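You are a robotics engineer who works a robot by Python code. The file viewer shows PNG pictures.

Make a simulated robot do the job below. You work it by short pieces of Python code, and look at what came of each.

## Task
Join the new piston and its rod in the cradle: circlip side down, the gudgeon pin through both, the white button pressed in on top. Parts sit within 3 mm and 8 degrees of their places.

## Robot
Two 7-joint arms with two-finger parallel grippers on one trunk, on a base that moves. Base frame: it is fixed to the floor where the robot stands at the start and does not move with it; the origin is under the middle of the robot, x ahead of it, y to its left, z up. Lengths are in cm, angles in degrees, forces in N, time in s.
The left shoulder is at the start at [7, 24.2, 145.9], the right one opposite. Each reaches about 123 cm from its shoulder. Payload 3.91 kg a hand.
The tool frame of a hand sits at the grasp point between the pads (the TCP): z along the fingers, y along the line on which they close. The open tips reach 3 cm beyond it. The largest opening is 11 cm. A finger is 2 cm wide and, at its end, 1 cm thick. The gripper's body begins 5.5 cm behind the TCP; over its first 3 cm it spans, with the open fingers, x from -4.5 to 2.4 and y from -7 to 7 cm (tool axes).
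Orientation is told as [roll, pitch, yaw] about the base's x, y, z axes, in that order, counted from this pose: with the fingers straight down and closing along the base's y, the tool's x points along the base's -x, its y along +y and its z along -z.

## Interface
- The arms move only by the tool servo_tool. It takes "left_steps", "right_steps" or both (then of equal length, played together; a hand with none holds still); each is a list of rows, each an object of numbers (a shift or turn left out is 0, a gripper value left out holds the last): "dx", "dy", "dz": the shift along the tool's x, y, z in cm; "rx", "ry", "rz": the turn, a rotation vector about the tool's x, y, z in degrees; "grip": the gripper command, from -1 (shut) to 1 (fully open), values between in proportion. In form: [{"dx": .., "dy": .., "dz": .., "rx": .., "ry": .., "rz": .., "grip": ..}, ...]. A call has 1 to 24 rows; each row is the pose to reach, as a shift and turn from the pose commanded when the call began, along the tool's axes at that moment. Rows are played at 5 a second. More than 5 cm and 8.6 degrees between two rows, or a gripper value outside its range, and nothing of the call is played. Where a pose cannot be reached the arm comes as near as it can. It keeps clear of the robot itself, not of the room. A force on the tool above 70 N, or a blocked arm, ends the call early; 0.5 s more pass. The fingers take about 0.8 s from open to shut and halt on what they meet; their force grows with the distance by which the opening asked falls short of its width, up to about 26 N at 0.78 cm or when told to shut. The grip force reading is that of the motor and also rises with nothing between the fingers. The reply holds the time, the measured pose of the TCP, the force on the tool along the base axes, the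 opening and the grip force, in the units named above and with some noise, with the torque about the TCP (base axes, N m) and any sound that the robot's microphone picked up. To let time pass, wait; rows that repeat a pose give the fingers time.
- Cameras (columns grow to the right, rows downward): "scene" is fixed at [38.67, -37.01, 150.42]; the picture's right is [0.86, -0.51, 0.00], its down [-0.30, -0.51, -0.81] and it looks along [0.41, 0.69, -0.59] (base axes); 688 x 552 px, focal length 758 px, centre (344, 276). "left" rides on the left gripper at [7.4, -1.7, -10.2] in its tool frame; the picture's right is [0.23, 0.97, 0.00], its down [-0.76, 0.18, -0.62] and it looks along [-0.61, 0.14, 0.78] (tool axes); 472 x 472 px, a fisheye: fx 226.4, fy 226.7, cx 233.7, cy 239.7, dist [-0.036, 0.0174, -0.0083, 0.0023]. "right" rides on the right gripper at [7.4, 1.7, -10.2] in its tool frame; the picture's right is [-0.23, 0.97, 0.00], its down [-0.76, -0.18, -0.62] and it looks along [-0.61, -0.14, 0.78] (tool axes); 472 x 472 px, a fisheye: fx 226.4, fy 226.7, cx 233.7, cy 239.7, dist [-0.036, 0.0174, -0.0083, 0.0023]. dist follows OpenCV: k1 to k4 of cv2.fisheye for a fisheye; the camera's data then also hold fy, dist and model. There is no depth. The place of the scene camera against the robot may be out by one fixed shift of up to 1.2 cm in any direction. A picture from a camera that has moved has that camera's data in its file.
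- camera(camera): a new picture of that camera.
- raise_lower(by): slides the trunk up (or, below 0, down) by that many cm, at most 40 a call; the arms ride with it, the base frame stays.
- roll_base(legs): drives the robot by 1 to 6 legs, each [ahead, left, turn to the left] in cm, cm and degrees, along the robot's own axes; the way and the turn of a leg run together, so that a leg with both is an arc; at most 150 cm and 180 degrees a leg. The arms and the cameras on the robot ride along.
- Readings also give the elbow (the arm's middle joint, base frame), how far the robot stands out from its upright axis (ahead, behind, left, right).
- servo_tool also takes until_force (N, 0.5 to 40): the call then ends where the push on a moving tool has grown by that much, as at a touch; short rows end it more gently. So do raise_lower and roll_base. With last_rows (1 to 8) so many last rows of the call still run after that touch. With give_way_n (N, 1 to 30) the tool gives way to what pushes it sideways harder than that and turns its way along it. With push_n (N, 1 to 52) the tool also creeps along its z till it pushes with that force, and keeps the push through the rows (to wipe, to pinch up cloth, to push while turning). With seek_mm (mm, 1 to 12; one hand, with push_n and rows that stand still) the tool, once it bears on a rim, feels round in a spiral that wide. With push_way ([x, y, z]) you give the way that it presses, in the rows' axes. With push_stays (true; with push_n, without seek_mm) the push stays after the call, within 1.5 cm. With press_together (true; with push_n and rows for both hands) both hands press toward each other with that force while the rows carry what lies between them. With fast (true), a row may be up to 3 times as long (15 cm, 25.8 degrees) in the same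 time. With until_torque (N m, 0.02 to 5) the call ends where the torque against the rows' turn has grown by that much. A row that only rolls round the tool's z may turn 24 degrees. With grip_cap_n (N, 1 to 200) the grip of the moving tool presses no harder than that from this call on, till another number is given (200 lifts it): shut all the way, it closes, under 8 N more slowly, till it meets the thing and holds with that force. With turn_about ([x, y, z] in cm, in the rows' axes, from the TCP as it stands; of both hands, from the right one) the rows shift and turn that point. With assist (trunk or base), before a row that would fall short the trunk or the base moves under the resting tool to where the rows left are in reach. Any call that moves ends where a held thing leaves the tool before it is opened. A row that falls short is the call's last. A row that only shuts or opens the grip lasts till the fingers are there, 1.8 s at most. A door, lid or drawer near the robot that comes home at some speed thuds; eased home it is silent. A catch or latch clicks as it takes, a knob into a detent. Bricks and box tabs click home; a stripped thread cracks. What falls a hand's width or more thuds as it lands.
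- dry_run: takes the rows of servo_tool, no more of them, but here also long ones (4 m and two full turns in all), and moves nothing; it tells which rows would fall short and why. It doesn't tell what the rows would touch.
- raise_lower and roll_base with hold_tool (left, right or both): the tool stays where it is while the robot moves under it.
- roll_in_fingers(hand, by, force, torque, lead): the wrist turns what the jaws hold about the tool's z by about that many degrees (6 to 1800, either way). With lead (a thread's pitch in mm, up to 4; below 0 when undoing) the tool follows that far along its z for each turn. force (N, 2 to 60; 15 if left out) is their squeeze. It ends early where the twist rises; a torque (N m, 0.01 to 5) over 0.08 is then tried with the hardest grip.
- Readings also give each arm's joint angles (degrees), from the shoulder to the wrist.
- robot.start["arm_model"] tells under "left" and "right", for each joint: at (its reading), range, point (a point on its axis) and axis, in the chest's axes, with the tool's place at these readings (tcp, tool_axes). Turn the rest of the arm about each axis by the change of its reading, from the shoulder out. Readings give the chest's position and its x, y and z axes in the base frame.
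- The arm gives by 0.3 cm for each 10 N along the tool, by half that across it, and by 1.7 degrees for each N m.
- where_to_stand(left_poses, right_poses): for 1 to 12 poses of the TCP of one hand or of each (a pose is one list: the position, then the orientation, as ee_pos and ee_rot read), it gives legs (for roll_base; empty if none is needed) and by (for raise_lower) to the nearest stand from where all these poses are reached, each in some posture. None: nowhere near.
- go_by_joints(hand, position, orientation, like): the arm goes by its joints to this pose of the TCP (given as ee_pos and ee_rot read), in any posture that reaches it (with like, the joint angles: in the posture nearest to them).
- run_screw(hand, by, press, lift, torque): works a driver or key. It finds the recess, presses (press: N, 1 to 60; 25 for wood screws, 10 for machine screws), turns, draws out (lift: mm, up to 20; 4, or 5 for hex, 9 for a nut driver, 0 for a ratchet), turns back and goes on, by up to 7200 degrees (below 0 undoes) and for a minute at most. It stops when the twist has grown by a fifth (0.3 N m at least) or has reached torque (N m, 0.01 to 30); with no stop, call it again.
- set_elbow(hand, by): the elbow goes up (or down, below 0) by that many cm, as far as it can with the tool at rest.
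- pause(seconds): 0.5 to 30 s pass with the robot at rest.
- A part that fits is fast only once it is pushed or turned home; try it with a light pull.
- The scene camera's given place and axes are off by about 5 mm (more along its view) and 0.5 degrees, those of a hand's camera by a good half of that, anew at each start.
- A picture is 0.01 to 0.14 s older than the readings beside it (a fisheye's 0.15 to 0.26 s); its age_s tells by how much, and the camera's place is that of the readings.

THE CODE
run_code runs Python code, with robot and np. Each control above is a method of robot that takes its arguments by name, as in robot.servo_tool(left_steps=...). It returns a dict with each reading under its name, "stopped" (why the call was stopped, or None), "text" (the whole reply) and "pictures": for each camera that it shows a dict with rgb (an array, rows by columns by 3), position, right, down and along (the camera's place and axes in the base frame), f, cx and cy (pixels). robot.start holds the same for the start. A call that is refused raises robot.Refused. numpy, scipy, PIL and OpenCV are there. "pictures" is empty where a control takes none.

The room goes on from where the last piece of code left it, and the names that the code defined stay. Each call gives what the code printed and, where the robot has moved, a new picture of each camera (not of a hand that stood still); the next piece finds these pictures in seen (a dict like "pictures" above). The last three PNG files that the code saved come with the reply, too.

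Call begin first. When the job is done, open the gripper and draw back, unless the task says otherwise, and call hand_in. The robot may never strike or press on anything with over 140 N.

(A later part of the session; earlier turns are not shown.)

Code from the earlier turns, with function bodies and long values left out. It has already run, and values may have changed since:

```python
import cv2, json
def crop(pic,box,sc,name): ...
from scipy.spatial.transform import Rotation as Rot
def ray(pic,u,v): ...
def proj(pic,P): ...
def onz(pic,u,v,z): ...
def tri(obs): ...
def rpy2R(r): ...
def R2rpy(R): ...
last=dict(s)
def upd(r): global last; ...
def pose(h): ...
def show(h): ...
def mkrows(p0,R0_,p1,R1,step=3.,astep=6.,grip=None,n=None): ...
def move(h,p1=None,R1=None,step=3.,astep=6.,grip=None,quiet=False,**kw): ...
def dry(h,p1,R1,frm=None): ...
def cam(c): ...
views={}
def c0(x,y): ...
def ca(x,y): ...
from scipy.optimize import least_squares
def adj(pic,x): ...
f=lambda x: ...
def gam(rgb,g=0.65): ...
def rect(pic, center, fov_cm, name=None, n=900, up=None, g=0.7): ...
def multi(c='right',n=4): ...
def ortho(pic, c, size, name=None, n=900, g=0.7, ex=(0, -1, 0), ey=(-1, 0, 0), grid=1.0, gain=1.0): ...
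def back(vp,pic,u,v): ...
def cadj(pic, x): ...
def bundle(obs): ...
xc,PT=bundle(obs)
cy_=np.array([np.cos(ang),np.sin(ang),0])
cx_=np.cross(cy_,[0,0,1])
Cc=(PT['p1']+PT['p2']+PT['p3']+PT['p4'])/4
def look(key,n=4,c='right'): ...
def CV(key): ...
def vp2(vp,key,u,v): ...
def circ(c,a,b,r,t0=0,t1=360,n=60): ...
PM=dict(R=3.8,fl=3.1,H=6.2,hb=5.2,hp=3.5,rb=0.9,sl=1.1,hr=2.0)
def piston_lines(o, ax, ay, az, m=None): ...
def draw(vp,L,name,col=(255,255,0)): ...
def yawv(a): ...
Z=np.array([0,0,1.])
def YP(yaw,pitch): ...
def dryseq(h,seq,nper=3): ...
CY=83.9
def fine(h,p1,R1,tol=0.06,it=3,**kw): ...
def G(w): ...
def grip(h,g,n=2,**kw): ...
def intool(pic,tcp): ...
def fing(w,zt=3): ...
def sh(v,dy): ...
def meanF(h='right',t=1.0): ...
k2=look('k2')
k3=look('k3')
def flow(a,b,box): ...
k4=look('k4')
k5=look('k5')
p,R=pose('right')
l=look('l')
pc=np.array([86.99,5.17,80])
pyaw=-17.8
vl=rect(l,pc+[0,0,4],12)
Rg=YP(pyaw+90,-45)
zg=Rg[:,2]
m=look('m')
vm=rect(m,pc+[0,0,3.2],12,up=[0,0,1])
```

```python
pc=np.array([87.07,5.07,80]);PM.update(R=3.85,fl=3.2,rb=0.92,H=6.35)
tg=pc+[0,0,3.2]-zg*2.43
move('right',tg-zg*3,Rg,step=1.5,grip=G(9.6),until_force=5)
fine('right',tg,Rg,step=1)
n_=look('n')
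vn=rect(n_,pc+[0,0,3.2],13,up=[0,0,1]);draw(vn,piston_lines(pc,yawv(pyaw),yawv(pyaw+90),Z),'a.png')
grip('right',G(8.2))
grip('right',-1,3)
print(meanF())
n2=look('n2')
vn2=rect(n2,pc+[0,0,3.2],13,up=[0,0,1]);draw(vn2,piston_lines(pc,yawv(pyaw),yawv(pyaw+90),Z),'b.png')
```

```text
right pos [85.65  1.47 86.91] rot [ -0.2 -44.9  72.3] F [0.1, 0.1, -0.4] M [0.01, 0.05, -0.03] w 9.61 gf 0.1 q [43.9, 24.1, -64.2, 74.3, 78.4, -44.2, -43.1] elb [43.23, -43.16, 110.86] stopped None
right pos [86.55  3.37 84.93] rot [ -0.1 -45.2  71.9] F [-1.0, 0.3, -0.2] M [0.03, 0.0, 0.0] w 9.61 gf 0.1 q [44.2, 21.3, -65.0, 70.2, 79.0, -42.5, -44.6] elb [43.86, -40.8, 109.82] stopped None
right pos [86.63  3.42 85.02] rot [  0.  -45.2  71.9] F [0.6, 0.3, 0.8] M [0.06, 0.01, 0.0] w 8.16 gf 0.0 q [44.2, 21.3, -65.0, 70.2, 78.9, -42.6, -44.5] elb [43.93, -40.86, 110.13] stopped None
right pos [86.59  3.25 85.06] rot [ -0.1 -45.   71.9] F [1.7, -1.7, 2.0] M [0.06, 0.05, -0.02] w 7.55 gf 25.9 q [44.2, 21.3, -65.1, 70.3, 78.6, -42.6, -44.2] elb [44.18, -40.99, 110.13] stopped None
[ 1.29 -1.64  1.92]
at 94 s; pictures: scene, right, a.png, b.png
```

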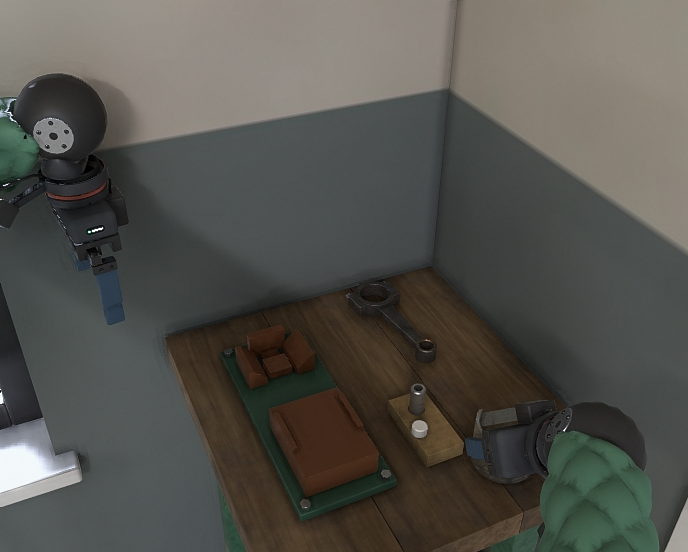

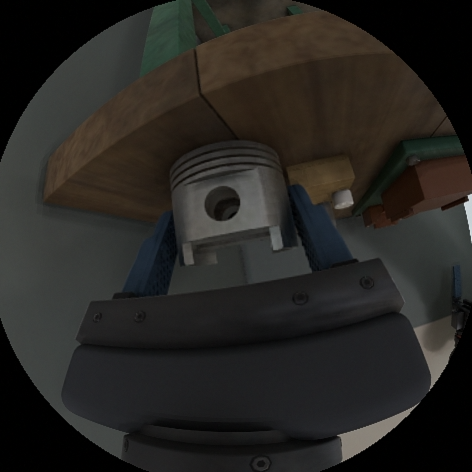

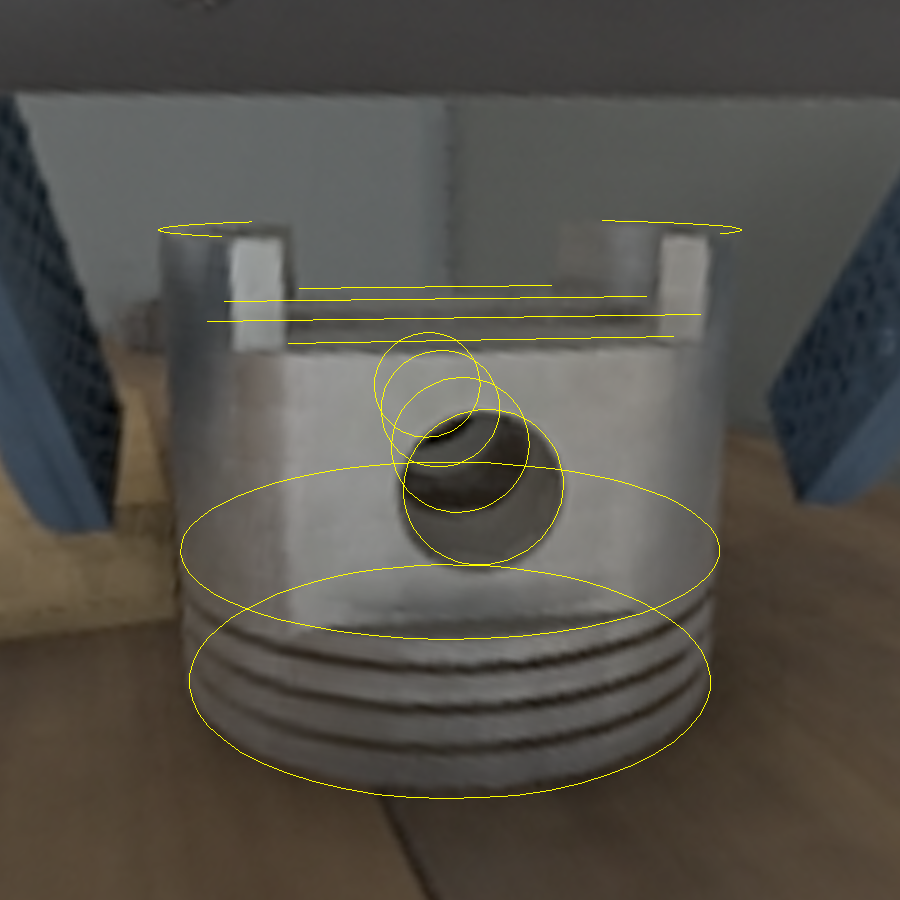

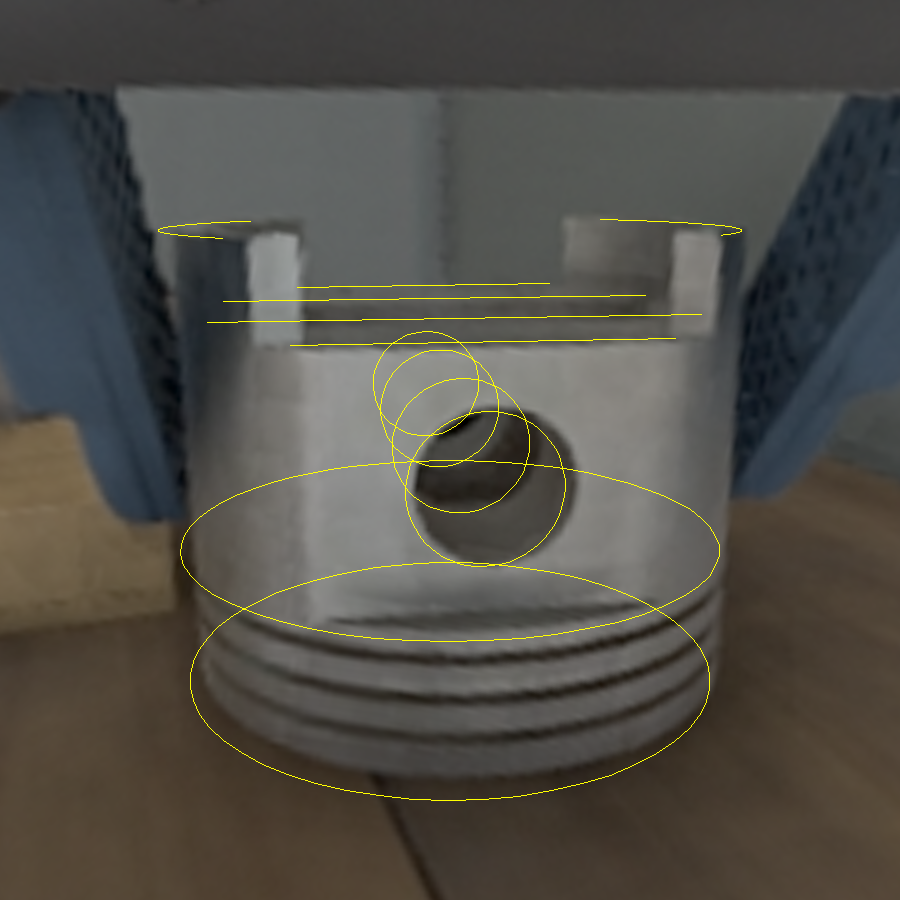

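```python
p,R=pose('right')
for dz in (0.4,0.8):
    move('right',p+[0,0,dz],R,step=0.2,quiet=True);print(meanF());show('right')
n3=look('n3');print(flow(n2,n3,(185,165,280,240)))
nt=intool(n3,views['n3']['tcp'])
# nominal piston pose in the tool frame
az0=Rg.T@Z;ay0=Rg.T@yawv(pyaw+90);ax0=np.cross(ay0,az0);o0=np.array([0,0,2.43])-3.2*az0
vt=rect(nt,[0,0,2.43],11,up=az0,name='a.png');draw(vt,piston_lines(o0,ax0,ay0,az0),'b.png')
```

```text
[-0.07 -0.04 -3.77]
right pos [86.68  3.51 85.3 ] rot [ -0.3 -45.2  72.1] F [0.0, 0.1, -4.3] M [-0.03, 0.05, 0.0] w 7.55 gf 26.1 q [44.3, 21.4, -65.0, 70.7, 78.5, -42.6, -44.0] elb [43.99, -41.04, 110.19] stopped None
[ 0.   -0.09 -3.63]
right pos [86.48  3.31 85.94] rot [ -0.1 -44.9  72. ] F [-0.8, -0.7, -4.6] M [-0.07, 0.02, 0.01] w 7.55 gf 26.1 q [44.5, 21.9, -65.0, 71.6, 78.1, -43.1, -43.1] elb [43.92, -41.29, 110.09] stopped None
(array([ 0.08, -0.01], dtype=float32), 0.994)
at 98 s; pictures: scene, right, a.png, b.png
```

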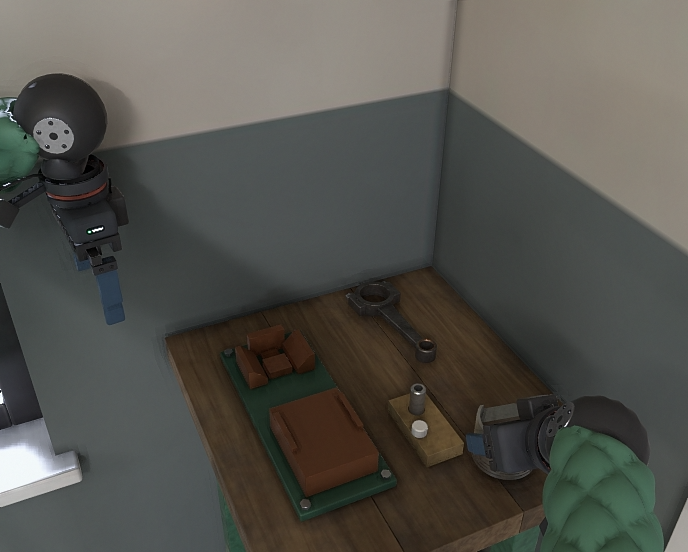

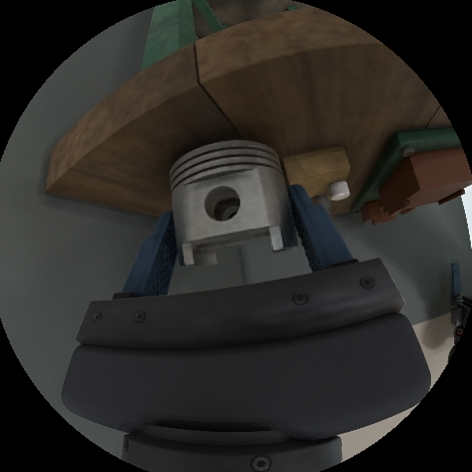

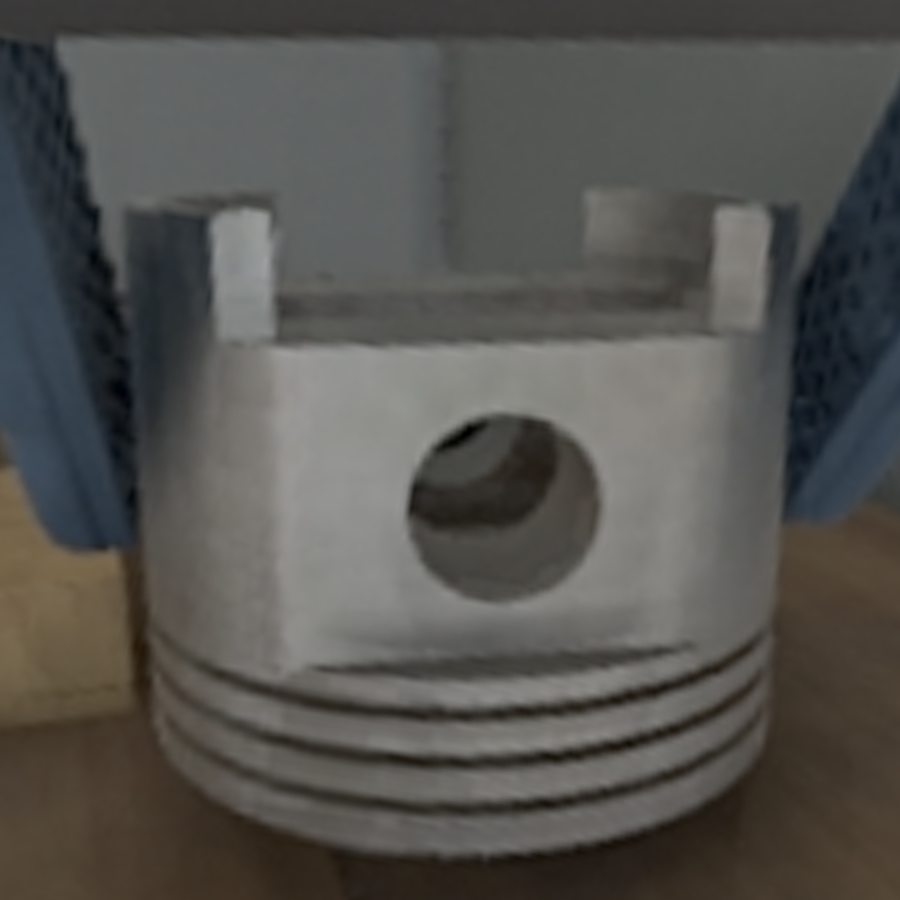

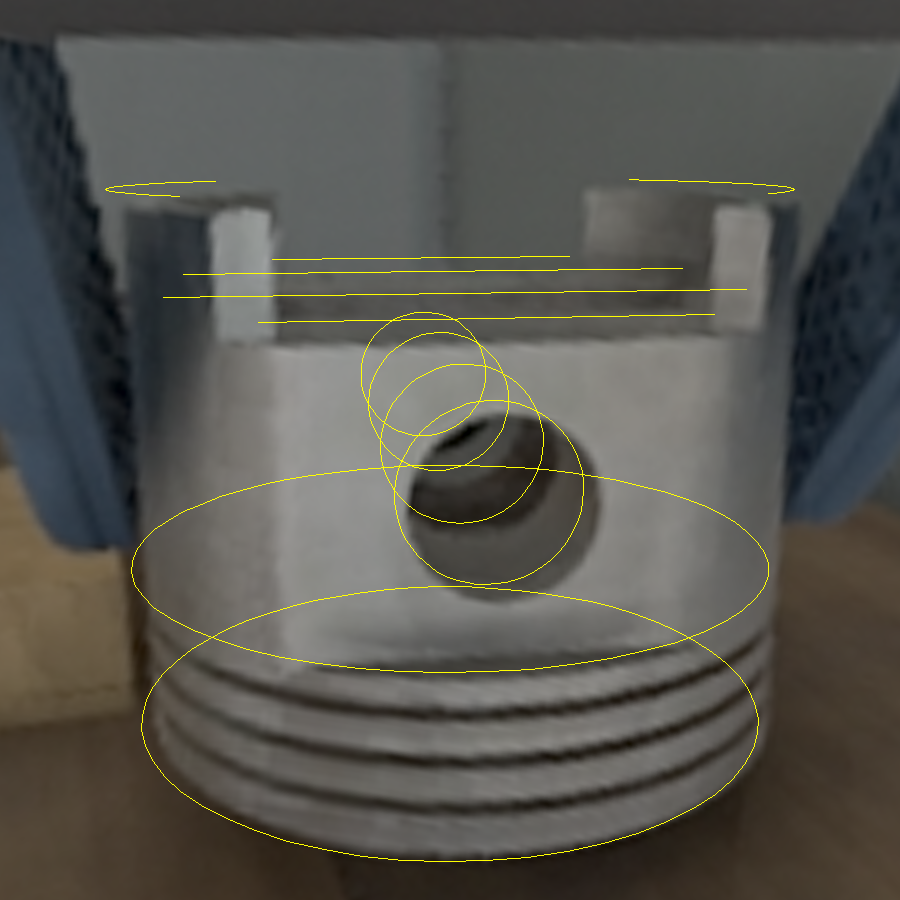

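```python
p,R=pose('right')
move('right',[85.5,3.3,90.5],Rg,step=0.5)
def Rz(a): return Rot.from_euler('z',a,degrees=True).as_matrix()
dryseq('right',[([85.5,3.3,90.5],Rg@Rz(90)),([85.5,3.3,90.5],Rg@Rz(179)),([80,5,96],YP(CY-180,45)),([70,22,96],YP(CY-180,45)),([70.3,29.8,87.3],YP(CY-180,45))])
for a in (60,120,180):
    r=move('right',[85.5,3.3,90.5],Rg@Rz(a),astep=4)
    if r['stopped']:break
n4=look('n4');print(flow(n3,n4,(185,165,280,240)),meanF())
```

```text
right pos [85.57  3.19 90.51] rot [ -0.1 -44.9  72. ] F [0.0, 0.8, -3.7] M [-0.07, 0.01, 0.02] w 7.55 gf 25.7 q [45.5, 24.5, -64.7, 78.1, 75.5, -45.3, -37.2] elb [44.18, -43.64, 111.44] stopped None
every row is in reach
right pos [85.56  3.48 90.53] rot [ 41.5 -20.7   4.4] F [0.1, -0.7, -2.9] M [-0.1, -0.01, -0.05] w 7.55 gf 26.0 q [42.5, 22.8, -59.4, 77.6, 73.6, -48.5, 20.4] elb [42.82, -42.26, 109.46] stopped None
right pos [85.44  3.16 90.47] rot [ 40.5  20.5 -40. ] F [-0.2, 0.7, -3.1] M [-0.11, 0.04, -0.01] w 7.55 gf 25.8 q [38.7, 20.5, -52.4, 77.8, 68.5, -53.3, 79.1] elb [41.04, -40.27, 107.02] stopped None
right pos [85.32  3.24 90.55] rot [   0.1   45.  -107.8] F [-0.9, 0.2, -4.2] M [-0.04, 0.05, -0.02] w 7.55 gf 25.8 q [34.2, 16.8, -43.6, 78.0, 63.4, -58.4, 136.3] elb [38.55, -37.34, 103.96] stopped None
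(array([-0.39,  0.41], dtype=float32), 0.838) [ 0.24 -0.12 -3.67]
at 113 s; pictures: scene, right
```

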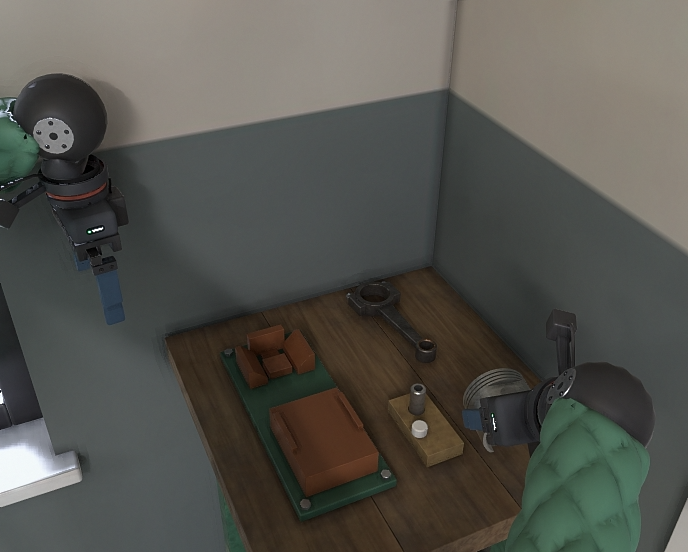

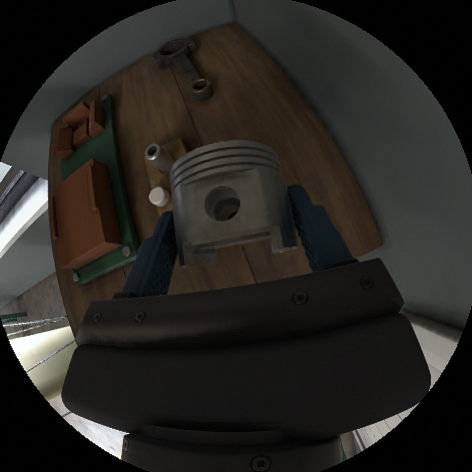

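```python
def d2curve(pt,C):
    A_=C[:-1];B_=C[1:];d=B_-A_;t=np.clip(((pt-A_)*d).sum(1)/np.maximum((d*d).sum(1),1e-9),0,1)
    q=A_+t[:,None]*d;e=pt-q;i=np.argmin((e*e).sum(1));n=np.array([-d[i,1],d[i,0]]);n/=np.linalg.norm(n)+1e-9
    return np.sign(e[i]@n)*np.linalg.norm(e[i])
def pcurves(vp,o,ax,ay,az,m):
    C={}
    C['bo']=circ(o+az*m['hp']-ay*m['fl'],ax,az,m['rb'],n=120)
    C['bi']=circ(o+az*m['hp']-ay*m['sl'],ax,az,m['rb'],n=120)
    C['bf']=circ(o+az*m['hp']+ay*m['sl'],ax,az,m['rb'],n=120)
    C['ft']=np.array([o+az*m['hb']-ay*m['fl']+k*4*ax for k in(-1,1)])
    C['cr']=circ(o,ax,ay,m['R'],170,370,120)
    C['sn']=np.array([o+az*m['H']-ay*2.7+k*4*ax for k in(-1,1)])
    C['sf']=np.array([o+az*m['H']+ay*2.7+k*4*ax for k in(-1,1)])
    w=np.array(vp['position'])-o;w-=az*(w@az);D=np.linalg.norm(w);w/=D;sdir=np.cross(az,w);c=m['R']/D
    for nm,sg in(('sl',-1),('sr',1)):
        b=o+m['R']*(c*w+sg*np.sqrt(1-c*c)*sdir);C[nm]=np.array([b-az,b+8*az])
    return {k:proj(vp,v) for k,v in C.items()}
E1=dict(bo=[(505,412),(601,505),(500,602),(408,510)],bi=[(470,530),(557,455),(530,510)],bf=[(460,487),(520,430),(500,468)],ft=[(280,345),(700,337)],cr=[(460,857),(250,818),(700,795)],sl=[(127,215),(150,650)],sr=[(799,210),(775,650)],sn=[(240,208),(740,205)],sf=[(610,188),(260,193)])
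E0=dict(bo=[(482,410),(563,488),(478,569),(398,490)],bi=[(460,512),(528,440)],ft=[(290,352),(660,344)],cr=[(455,798),(250,752),(660,742)],sl=[(162,235),(180,620)],sr=[(732,235),(716,620)],sn=[(258,237),(685,235)],sf=[(580,222),(275,226)])
def unp(x):
    m=dict(PM);m.update(R=3.8,rb=x[0],hp=x[1],hb=x[2],H=x[3],sl=x[4])
    A0=(pc+x[5:8],yawv(pyaw+x[8]),yawv(pyaw+x[8]+90),Z)
    Rr=Rot.from_rotvec(x[12:15],degrees=True).as_matrix()
    az=Rr@az0;A1=(o0+3.2*az0+x[9:12]-3.2*az,Rr@ax0,Rr@ay0,az)
    return m,A0,A1
def res(x):
    m,A0,A1=unp(x);r=[]
    for vp,A_,E in((vn,A0,E0),(vt,A1,E1)):
        C=pcurves(vp,*A_,m)
        r+=[d2curve(np.array(p,float),C[k])/3 for k,ps in E.items() for p in ps]
    return np.r_[r,x[7]/0.1,(x[4]-1.18)/0.1,x[5:7]/0.2]
o=least_squares(res,np.r_[0.92,3.55,5.2,6.3,1.18,np.zeros(10)],loss='soft_l1');print(o.x,np.abs(o.fun).max())
PM,A0,AH=unp(o.x)
draw(vt,piston_lines(*AH,PM),'a.png');print(AH)
vt4=rect(intool(n4,views['n4']['tcp']),[0,0,2.43],11,up=az0);draw(vt4,piston_lines(*AH,PM),'b.png')
```

```text
[ 0.95  3.42  5.05  6.24  1.03 -0.06 -0.06  0.11  0.04 -0.   -0.15  0.03
  0.02  0.22 -0.17] 3.64153820339602
(array([ 2.27, -0.16,  4.71]), array([-0., -1., -0.]), array([-0.7 ,  0.  ,  0.71]), array([-0.71,  0.  , -0.7 ]))
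at 113 s; pictures: a.png, b.png
```

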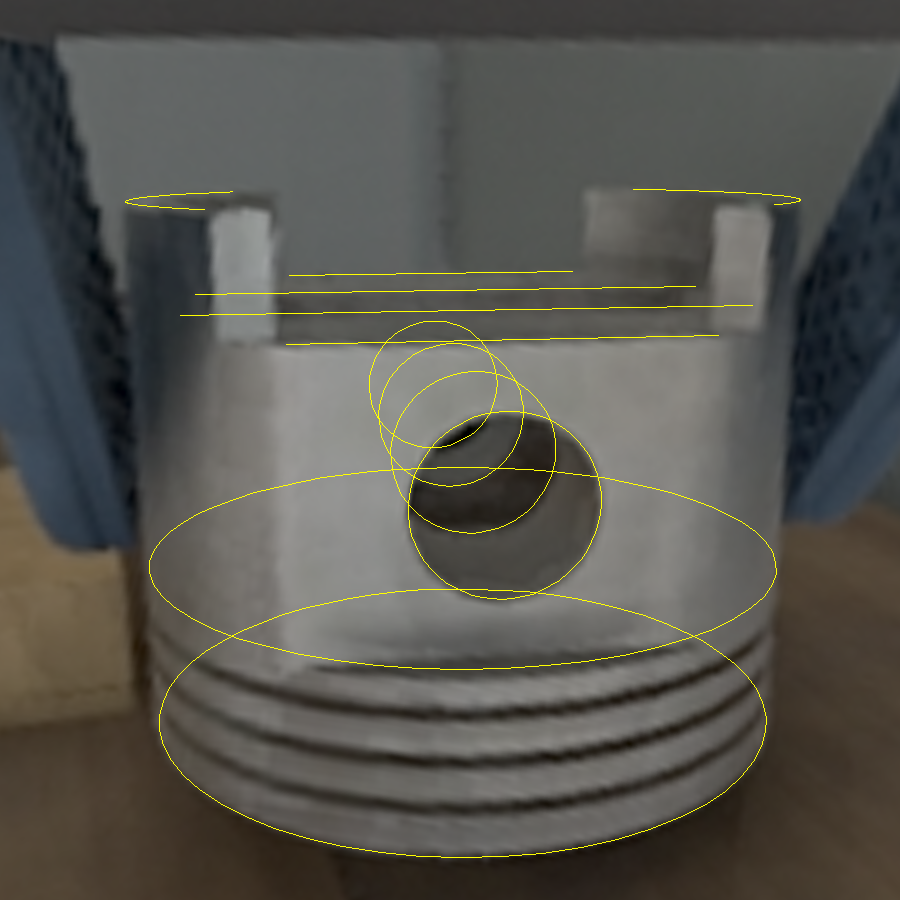

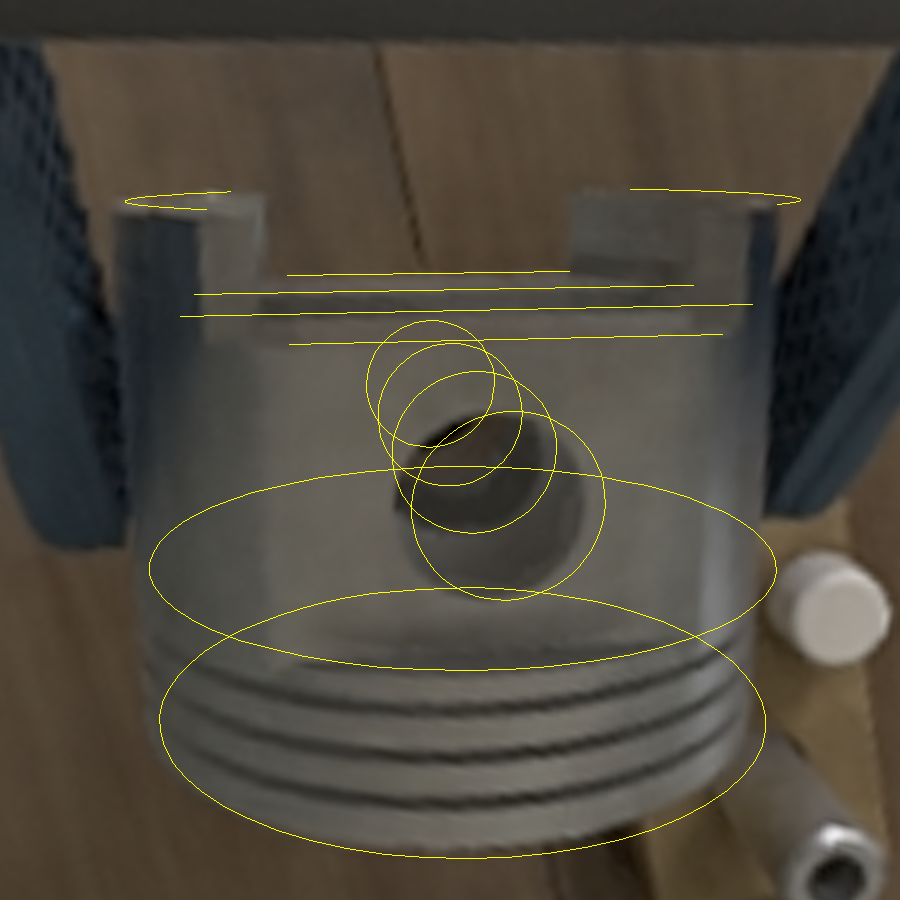

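```python
T=[]
for i in range(6):
    r=robot.camera(camera='right');pic=r['pictures']['right']
    if 'right_ee_pos' not in r: print(r.keys());break
    q=intool(pic,(np.array(r['right_ee_pos']),rpy2R(r['right_ee_rot'])))
    T.append(np.r_[q['position'],q['right'],q['down'],q['along']]);print(r['right_ee_pos'],r['right_ee_rot'],T[-1][:3],r['clock'])
for key in ('j','i','n','n2','n3','n4','k','l','m'):
    print(key,intool(views[key],views[key]['tcp'])['position'])
```

```text
dict_keys(['stopped', 'text', 'taken', 'pictures'])
j [  7.3    1.81 -10.31]
i [  7.27   1.81 -10.24]
n [  7.37   1.56 -10.27]
n2 [  7.25   1.73 -10.08]
n3 [  7.42   1.63 -10.24]
n4 [  7.29   1.77 -10.09]
k [  7.31   1.75 -10.39]
l [  7.26   1.78 -10.27]
m [  7.25   1.7  -10.27]
at 113 s; pictures: none, as the robot has not moved
```

```python
ref=None
for i in range(10):
    if i%2: upd(robot.pause(seconds=1.0))
    else: upd(robot.servo_tool(right_steps=[{'dz':0.}]*2))
    q=multi('right',3)
    if ref is None: ref=q
    Pb=np.array([PT['button'],[70,16,84.7]])
    print(np.array(last['right_ee_pos']),np.array(last['right_ee_rot']),q['position'],(proj(q,Pb)-proj(ref,Pb)).ravel(),flow(ref,q,(140,180,172,212))[0],flow(ref,q,(55,150,130,270))[0])
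```

```text
[85.36  3.29 90.58] [   0.1   45.  -107.8] [ 86.42   0.86 102.87] [0. 0. 0. 0.] [0. 0.] [ 0. -0.]
[85.36  3.29 90.58] [   0.1   45.  -107.8] [ 86.42   0.86 102.87] [0.   0.   0.01 0.  ] [0.01 0.03] [0.02 0.04]
[85.36  3.29 90.58] [   0.1   45.  -107.8] [ 86.42   0.86 102.87] [0. 0. 0. 0.] [0.01 0.  ] [0.   0.01]
[85.36  3.29 90.58] [   0.1   45.  -107.8] [ 86.42   0.87 102.87] [0.03 0.08 0.01 0.07] [-0.01  0.01] [-0.01  0.02]
[85.36  3.29 90.58] [   0.1   45.  -107.8] [ 86.42   0.87 102.87] [0.03 0.08 0.01 0.07] [ 0.02 -0.  ] [0.01 0.02]
[85.36  3.29 90.58] [   0.1   45.  -107.8] [ 86.42   0.86 102.87] [0. 0. 0. 0.] [ 0.02 -0.01] [-0.01  0.01]
[85.36  3.29 90.58] [   0.1   45.  -107.8] [ 86.42   0.87 102.87] [0.03 0.07 0.01 0.06] [0.02 0.01] [0.01 0.03]
[85.36  3.29 90.58] [   0.1   45.  -107.8] [ 86.42   0.86 102.87] [0. 0. 0. 0.] [-0. -0.] [-0.02  0.01]
[85.36  3.29 90.58] [   0.1   45.  -107.8] [ 86.42   0.87 102.87] [0.03 0.08 0.01 0.07] [0.01 0.  ] [-0.02  0.  ]
[85.36  3.29 90.58] [   0.1   45.  -107.8] [ 86.42   0.86 102.87] [0. 0. 0. 0.] [-0.02  0.03] [-0.01  0.02]
at 120 s; pictures: scene
```

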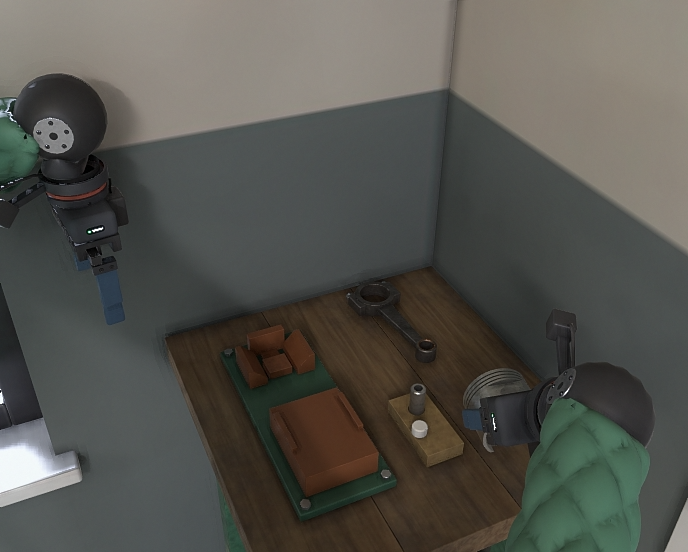

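```python
keys=[k for k in views if 'tcp' in views[k]]
Q=[intool(views[k],views[k]['tcp']) for k in keys]
cp=np.mean([q['position'] for q in Q],0)
cB=Rot.from_matrix([np.array([q['right'],q['down'],q['along']]).T for q in Q]).mean().as_matrix()
print(len(Q),cp,np.std([q['position'] for q in Q],0));print(np.round(cB,4).tolist())
def pose_from(pic):
    B=Rot.from_matrix(np.array([pic['right'],pic['down'],pic['along']]).T).as_matrix()
    R=B@cB.T;return np.array(pic['position'])-R@cp,R
def cpose(): return pose_from(cam('right'))
p0,R0c=cpose();acc=np.zeros(3)
for d in ([0,0,0.5],[0,0,0.5],[-0.5,0,0],[-0.5,0,0],[0,0,1],[-0.2,0,0],[0,0.2,0],[0,-0.2,0]):
    dt=R0c.T@np.array(d,float);acc+=d
    upd(robot.servo_tool(right_steps=[dict(dx=float(dt[0]),dy=float(dt[1]),dz=float(dt[2]))]*2))
    p,R=cpose();print(p-p0-acc,np.array(last['right_ee_pos'])-p0-acc,R2rpy(R),last['right_ee_rot'])
```

```text
15 [  7.29   1.71 -10.26] [0.08 0.09 0.08]
[[-0.2278, -0.7618, -0.6064], [0.9737, -0.1783, -0.1419], [-0.0, -0.6228, 0.7824]]
[ 0.03 -0.04  0.11] [-0.05 -0.07  0.05] [   0.16   44.98 -107.77] [0.2, 45.0, -107.8]
[-0.05 -0.08 -0.05] [-0.04 -0.18 -0.03] [   0.15   44.93 -107.69] [0.1, 45.0, -107.8]
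[ 0.12 -0.12  0.05] [ 0.07 -0.09 -0.06] [   0.27   45.03 -107.65] [0.2, 45.0, -107.8]
[ 0.1  -0.04  0.1 ] [-0.06 -0.14  0.01] [   0.22   44.93 -107.66] [0.2, 45.0, -107.8]
[ 0.03 -0.14  0.11] [ 0.09 -0.18  0.14] [   0.15   44.94 -107.72] [0.1, 44.9, -107.8]
[0.11 0.02 0.1 ] [ 0.07 -0.11  0.04] [   0.12   44.89 -107.81] [0.2, 45.0, -107.8]
[ 0.02 -0.06  0.11] [ 0.08 -0.16 -0.04] [   0.15   44.89 -107.73] [0.2, 45.0, -107.8]
[ 0.07 -0.08  0.19] [-0.01 -0.04  0.1 ] [   0.1   44.9 -107.8] [0.2, 45.0, -107.8]
at 125 s; pictures: scene, right
```

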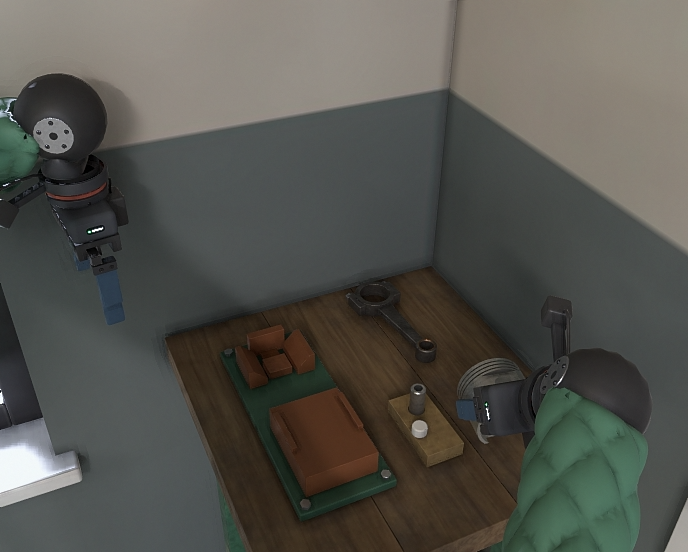

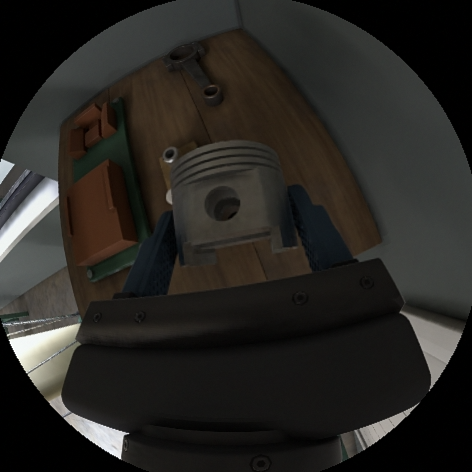

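```python
def TC(key):
    q=dict(views[key]);q['position']=cp.copy();q['right'],q['down'],q['along']=cB.T
    return cadj(q,xc)
def blendR(Ra,Rb,g): return Ra@Rot.from_rotvec(g*Rot.from_matrix(Ra.T@Rb).as_rotvec()).as_matrix()
def meas():
    p,R=pose('right');p2,R2=cpose();return (p+p2)/2,blendR(R,R2,0.5)
EST=list(meas())
def go(p1=None,R1=None,step=2.,astep=5.,grip=None,gain=None,quiet=False,hold=0,**kw):
    p1=EST[0].copy() if p1 is None else np.array(p1,float);R1=EST[1].copy() if R1 is None else R1
    dist=np.linalg.norm(p1-EST[0])+np.degrees(Rot.from_matrix(EST[1].T@R1).magnitude())/4
    while True:
        rows=mkrows(EST[0],EST[1],p1,R1,step,astep,grip);rows+=[rows[-1]]*hold
        more=len(rows)>24;rows=rows[:24]
        r=upd(robot.servo_tool(right_steps=rows,**kw))
        if r['stopped']:
            EST[:]=meas();break
        l=rows[-1];EST[0]=EST[0]+EST[1]@np.array([l['dx'],l['dy'],l['dz']]);EST[1]=EST[1]@Rot.from_rotvec([l['rx'],l['ry'],l['rz']],degrees=True).as_matrix()
        if not more:
            g_=gain if gain is not None else (0.6 if dist>5 else 0.3)
            p,R=meas();EST[0]=EST[0]+g_*(p-EST[0]);EST[1]=blendR(EST[1],R,g_);break
    if not quiet: print('est',EST[0],R2rpy(EST[1]),end=' | ');show('right')
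    return r
def EV(key):
    # camera of view 'key' placed by the estimated pose
    p,R=views[key]['est'];q=dict(views[key]);q['position']=p+R@cp;q['right'],q['down'],q['along']=(R@cB).T
    return cadj(q,xc)
def look(key,n=4,c='right'):
    upd(robot.pause(seconds=0.5))
    views[key]=multi(c,n);views[key]['tcp']=pose(c);views[key]['est']=(EST[0].copy(),EST[1].copy())
    return CV(key)
# in-hand pose with the fixed transform
old=intool(views['n3'],views['n3']['tcp']);Bo=np.array([old['right'],old['down'],old['along']]).T;M=cB@np.linalg.inv(Bo)
AH2=(cp+M@(AH[0]-old['position']),M@AH[1],M@AH[2],M@AH[3]);print(AH2)
Rp=YP(CY-180,45)
def cradle_lines():
    L=[[PT[k] for k in ks] for ks in (('p1','p2','p3','p4','p1'),('v1','v2','v3','v4','v1'),('w1','w4'),('s1','s2','s3','s4','s1'),('b1','b2','b3','b4','b1'))]
    L=[np.array(l) for l in L]
    for k in('boltA','boltB','bolt2','bolt3'):L.append(circ(PT[k],[1,0,0],[0,1,0],0.55))
    return L
# tool pose that puts the piston in its place
Wp=np.array([np.cross(-Z,-cy_),-Z,-cy_]).T
Hp=Rot.from_matrix(np.array(AH2[1:]).T).as_matrix()
Rplace=Wp@Hp.T;crown=Cc+cy_*3.7+Z*3.2;pplace=crown-Rplace@AH2[0];print(pplace,R2rpy(Rplace))
go([76,4,93.5],Rplace,step=1.2,astep=3)
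go(pplace+[0,0,6]-cy_*6,Rplace,step=1.2)
o1=look('o1');draw(rect(o1,Cc+[0,0,2],18),cradle_lines(),'a.png')
draw(rect(TC('o1'),[0,0,2.43],11,up=az0),piston_lines(*AH2,PM),'b.png')
```

```text
(array([ 2.16, -0.07,  4.7 ]), array([-0., -1.,  0.]), array([-0.7 ,  0.  ,  0.71]), array([-0.71,  0.  , -0.7 ]))
[70.47 30.45 87.49] [ -0.12  44.7  -96.2 ]
est [76.01  4.   93.62] [ -0.06  44.6  -96.34] | right pos [75.89  3.99 93.65] rot [  0.   44.5 -96.5] F [1.6, -0.5, -3.7] M [-0.12, -0.01, 0.02] w 7.55 gf 26.1 q [31.3, 21.8, -46.2, 91.0, 67.1, -64.6, 134.5] elb [35.75, -42.14, 103.66] stopped None
est [69.75 24.5  93.48] [  0.08  44.73 -95.93] | right pos [69.59 24.43 93.4 ] rot [  0.2  44.8 -95.8] F [0.4, -0.3, -3.3] M [-0.1, 0.04, -0.02] w 7.55 gf 25.8 q [31.6, 7.6, -54.0, 88.4, 52.9, -62.0, 146.5] elb [37.22, -28.48, 100.97] stopped None
at 132 s; pictures: scene, right, a.png, b.png
```

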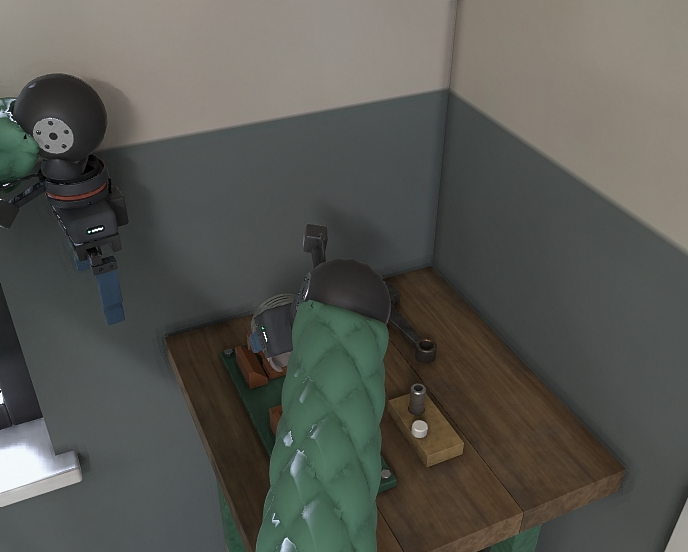

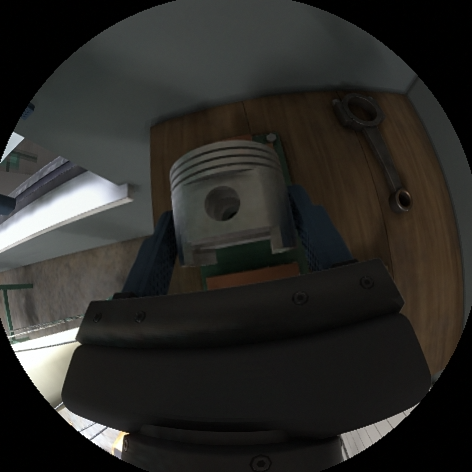

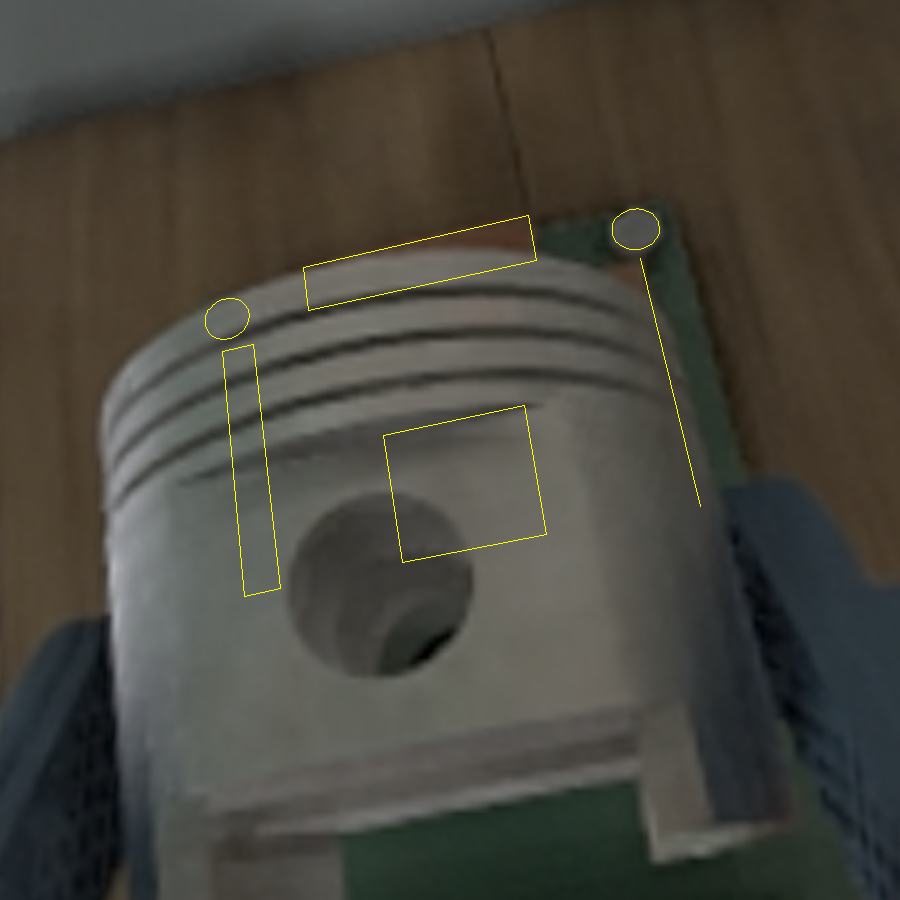

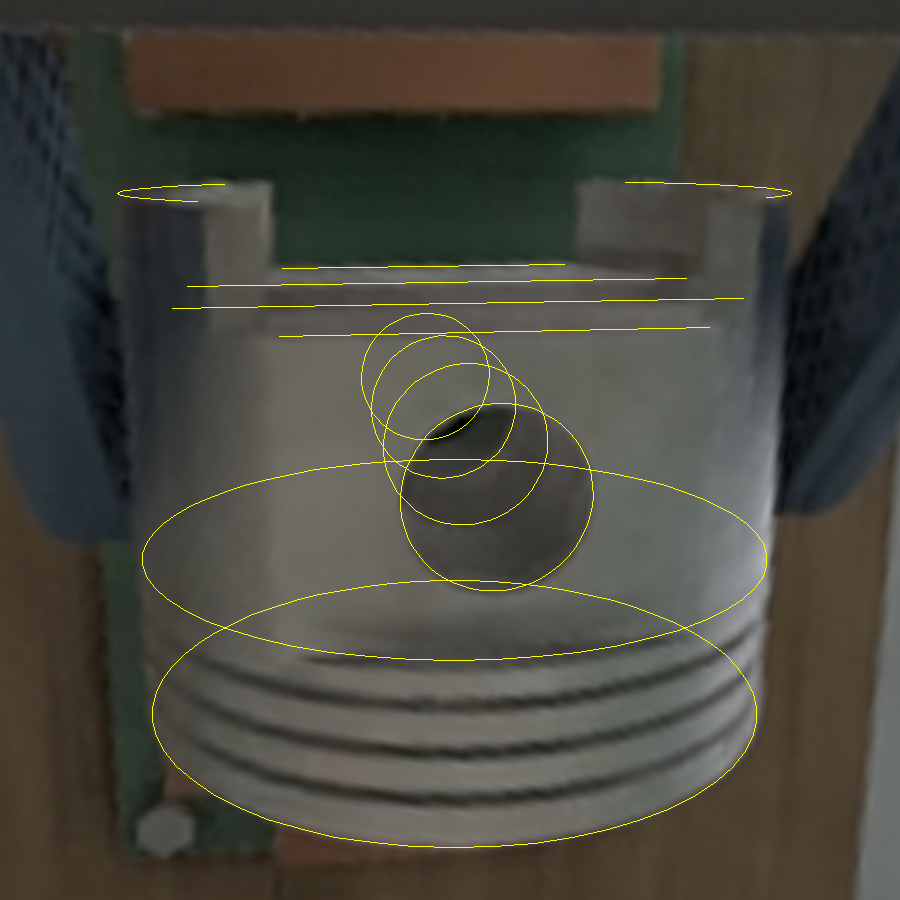

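```python
go(pplace+[0,0,4]-cy_*0.9,Rplace,step=1.2)
go(pplace+[0,0,1.0]-cy_*0.9,Rplace,step=0.5,until_force=3)
F0=meanF();print(F0)
def cc(p): d=np.array(p)-Cc;return np.array([d@cx_,d@cy_,d[2]])
def creep(d,n,thr,F0=None,t=0.6):
    # small steps along d, until the mean force against it has grown by thr
    d=np.array(d,float);u=d/np.linalg.norm(d)
    if F0 is None:F0=meanF()
    for i in range(n):
        r=go(EST[0]+d,gain=0,quiet=True)
        F=meanF(t=t)-F0
        print(i,'cmd',cc(EST[0]),'meas',cc(last['right_ee_pos']),'F',np.array([F@cx_,F@cy_,F[2]]),last['right_moment'],last['right_gripper_width'],r['stopped'] or '', [l for l in r['text'].split('\n') if 'sound' in l or 'heard' in l])
        if r['stopped'] or -F@u>thr:return True
    return False
print('place',cc(pplace))
go(EST[0]+cy_*0.5,quiet=True,step=0.25)
creep(cy_*0.1,9,1.5,F0)
```

```text
est [70.37 29.53 91.31] [ -0.41  44.69 -96.17] | right pos [70.3  29.4  91.17] rot [ -0.6  44.6 -96.1] F [0.0, -1.2, -3.3] M [-0.11, -0.01, 0.0] w 7.55 gf 26.2 q [32.5, 2.7, -55.2, 81.4, 52.0, -59.7, 145.3] elb [37.69, -23.49, 101.27] stopped None
est [70.42 29.54 88.51] [ -0.18  44.78 -96.3 ] | right pos [70.44 29.39 88.52] rot [ -0.4  45.  -96.6] F [-0.7, 0.5, -4.7] M [-0.11, 0.0, -0.01] w 7.55 gf 25.8 q [31.4, 2.2, -55.0, 78.8, 51.9, -57.4, 143.2] elb [36.87, -23.28, 100.68] stopped None
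[ 0.04  0.03 -3.66]
place [ 0.07 -1.14  5.02]
0 cmd [ 0.14 -1.45  6.05] meas [ 0.03 -1.42  6.02] F [ 0.11 -0.02 -0.1 ] [-0.11, 0.0, 0.0] 7.55  []
1 cmd [ 0.14 -1.35  6.05] meas [-0.   -1.37  6.03] F [ 0.01 -1.37 -0.31] [-0.16, -0.01, 0.01] 7.55  []
2 cmd [ 0.14 -1.25  6.05] meas [ 0.09 -1.38  6.11] F [-0.22 -4.09 -0.79] [-0.34, 0.08, 0.0] 7.55  []
at 140 s; pictures: scene, right
```

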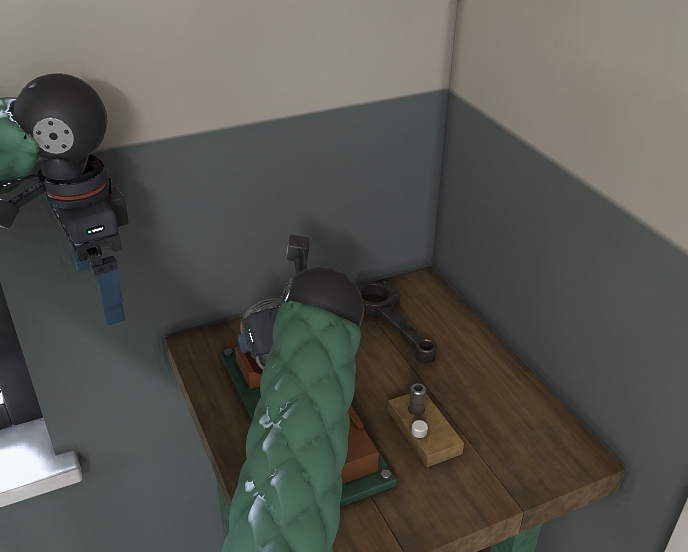

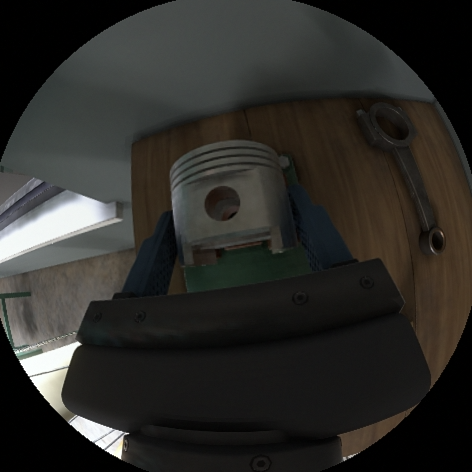

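```python
go(EST[0]-cy_*0.22-cx_*0.05,quiet=True,gain=0)
go(EST[0]-Z*0.5,quiet=True,gain=0,step=0.25);print(meanF()-F0)
creep(-Z*0.1,10,4.0,F0)
o2=look('o2');draw(rect(TC('o2'),[0,0,2.43],13,up=az0),piston_lines(*AH2,PM),'b.png')
```

```text
[-0.04  0.17 -0.15]
0 cmd [ 0.09 -1.47  5.45] meas [ 0.25 -1.55  5.56] F [-0.26 -0.18 -0.04] [-0.12, 0.03, -0.02] 7.55  []
1 cmd [ 0.09 -1.47  5.35] meas [ 0.07 -1.44  5.31] F [-0.12 -0.51 -0.25] [-0.12, 0.02, -0.03] 7.55  []
2 cmd [ 0.09 -1.47  5.25] meas [ 0.18 -1.4   5.2 ] F [ 0.32  0.   -0.05] [-0.09, 0.02, -0.03] 7.55  []
3 cmd [ 0.09 -1.47  5.15] meas [ 0.08 -1.59  5.19] F [-0.04  0.09 -0.23] [-0.1, 0.02, 0.0] 7.55  []
4 cmd [ 0.09 -1.47  5.05] meas [ 0.06 -1.36  5.09] F [ 0.15  0.15 -0.11] [-0.12, -0.02, -0.01] 7.55  []
5 cmd [ 0.09 -1.47  4.95] meas [ 0.08 -1.65  4.86] F [-0.5  -0.13  0.75] [-0.09, 0.04, -0.01] 7.55  []
6 cmd [ 0.09 -1.47  4.85] meas [ 0.05 -1.63  4.83] F [-0.38  0.9   3.13] [-0.03, 0.08, -0.01] 7.55  []
7 cmd [ 0.09 -1.47  4.75] meas [ 0.05 -1.63  4.83] F [-1.73  0.35  5.86] [-0.04, 0.07, -0.02] 7.55  []
at 152 s; pictures: scene, right, b.png
```

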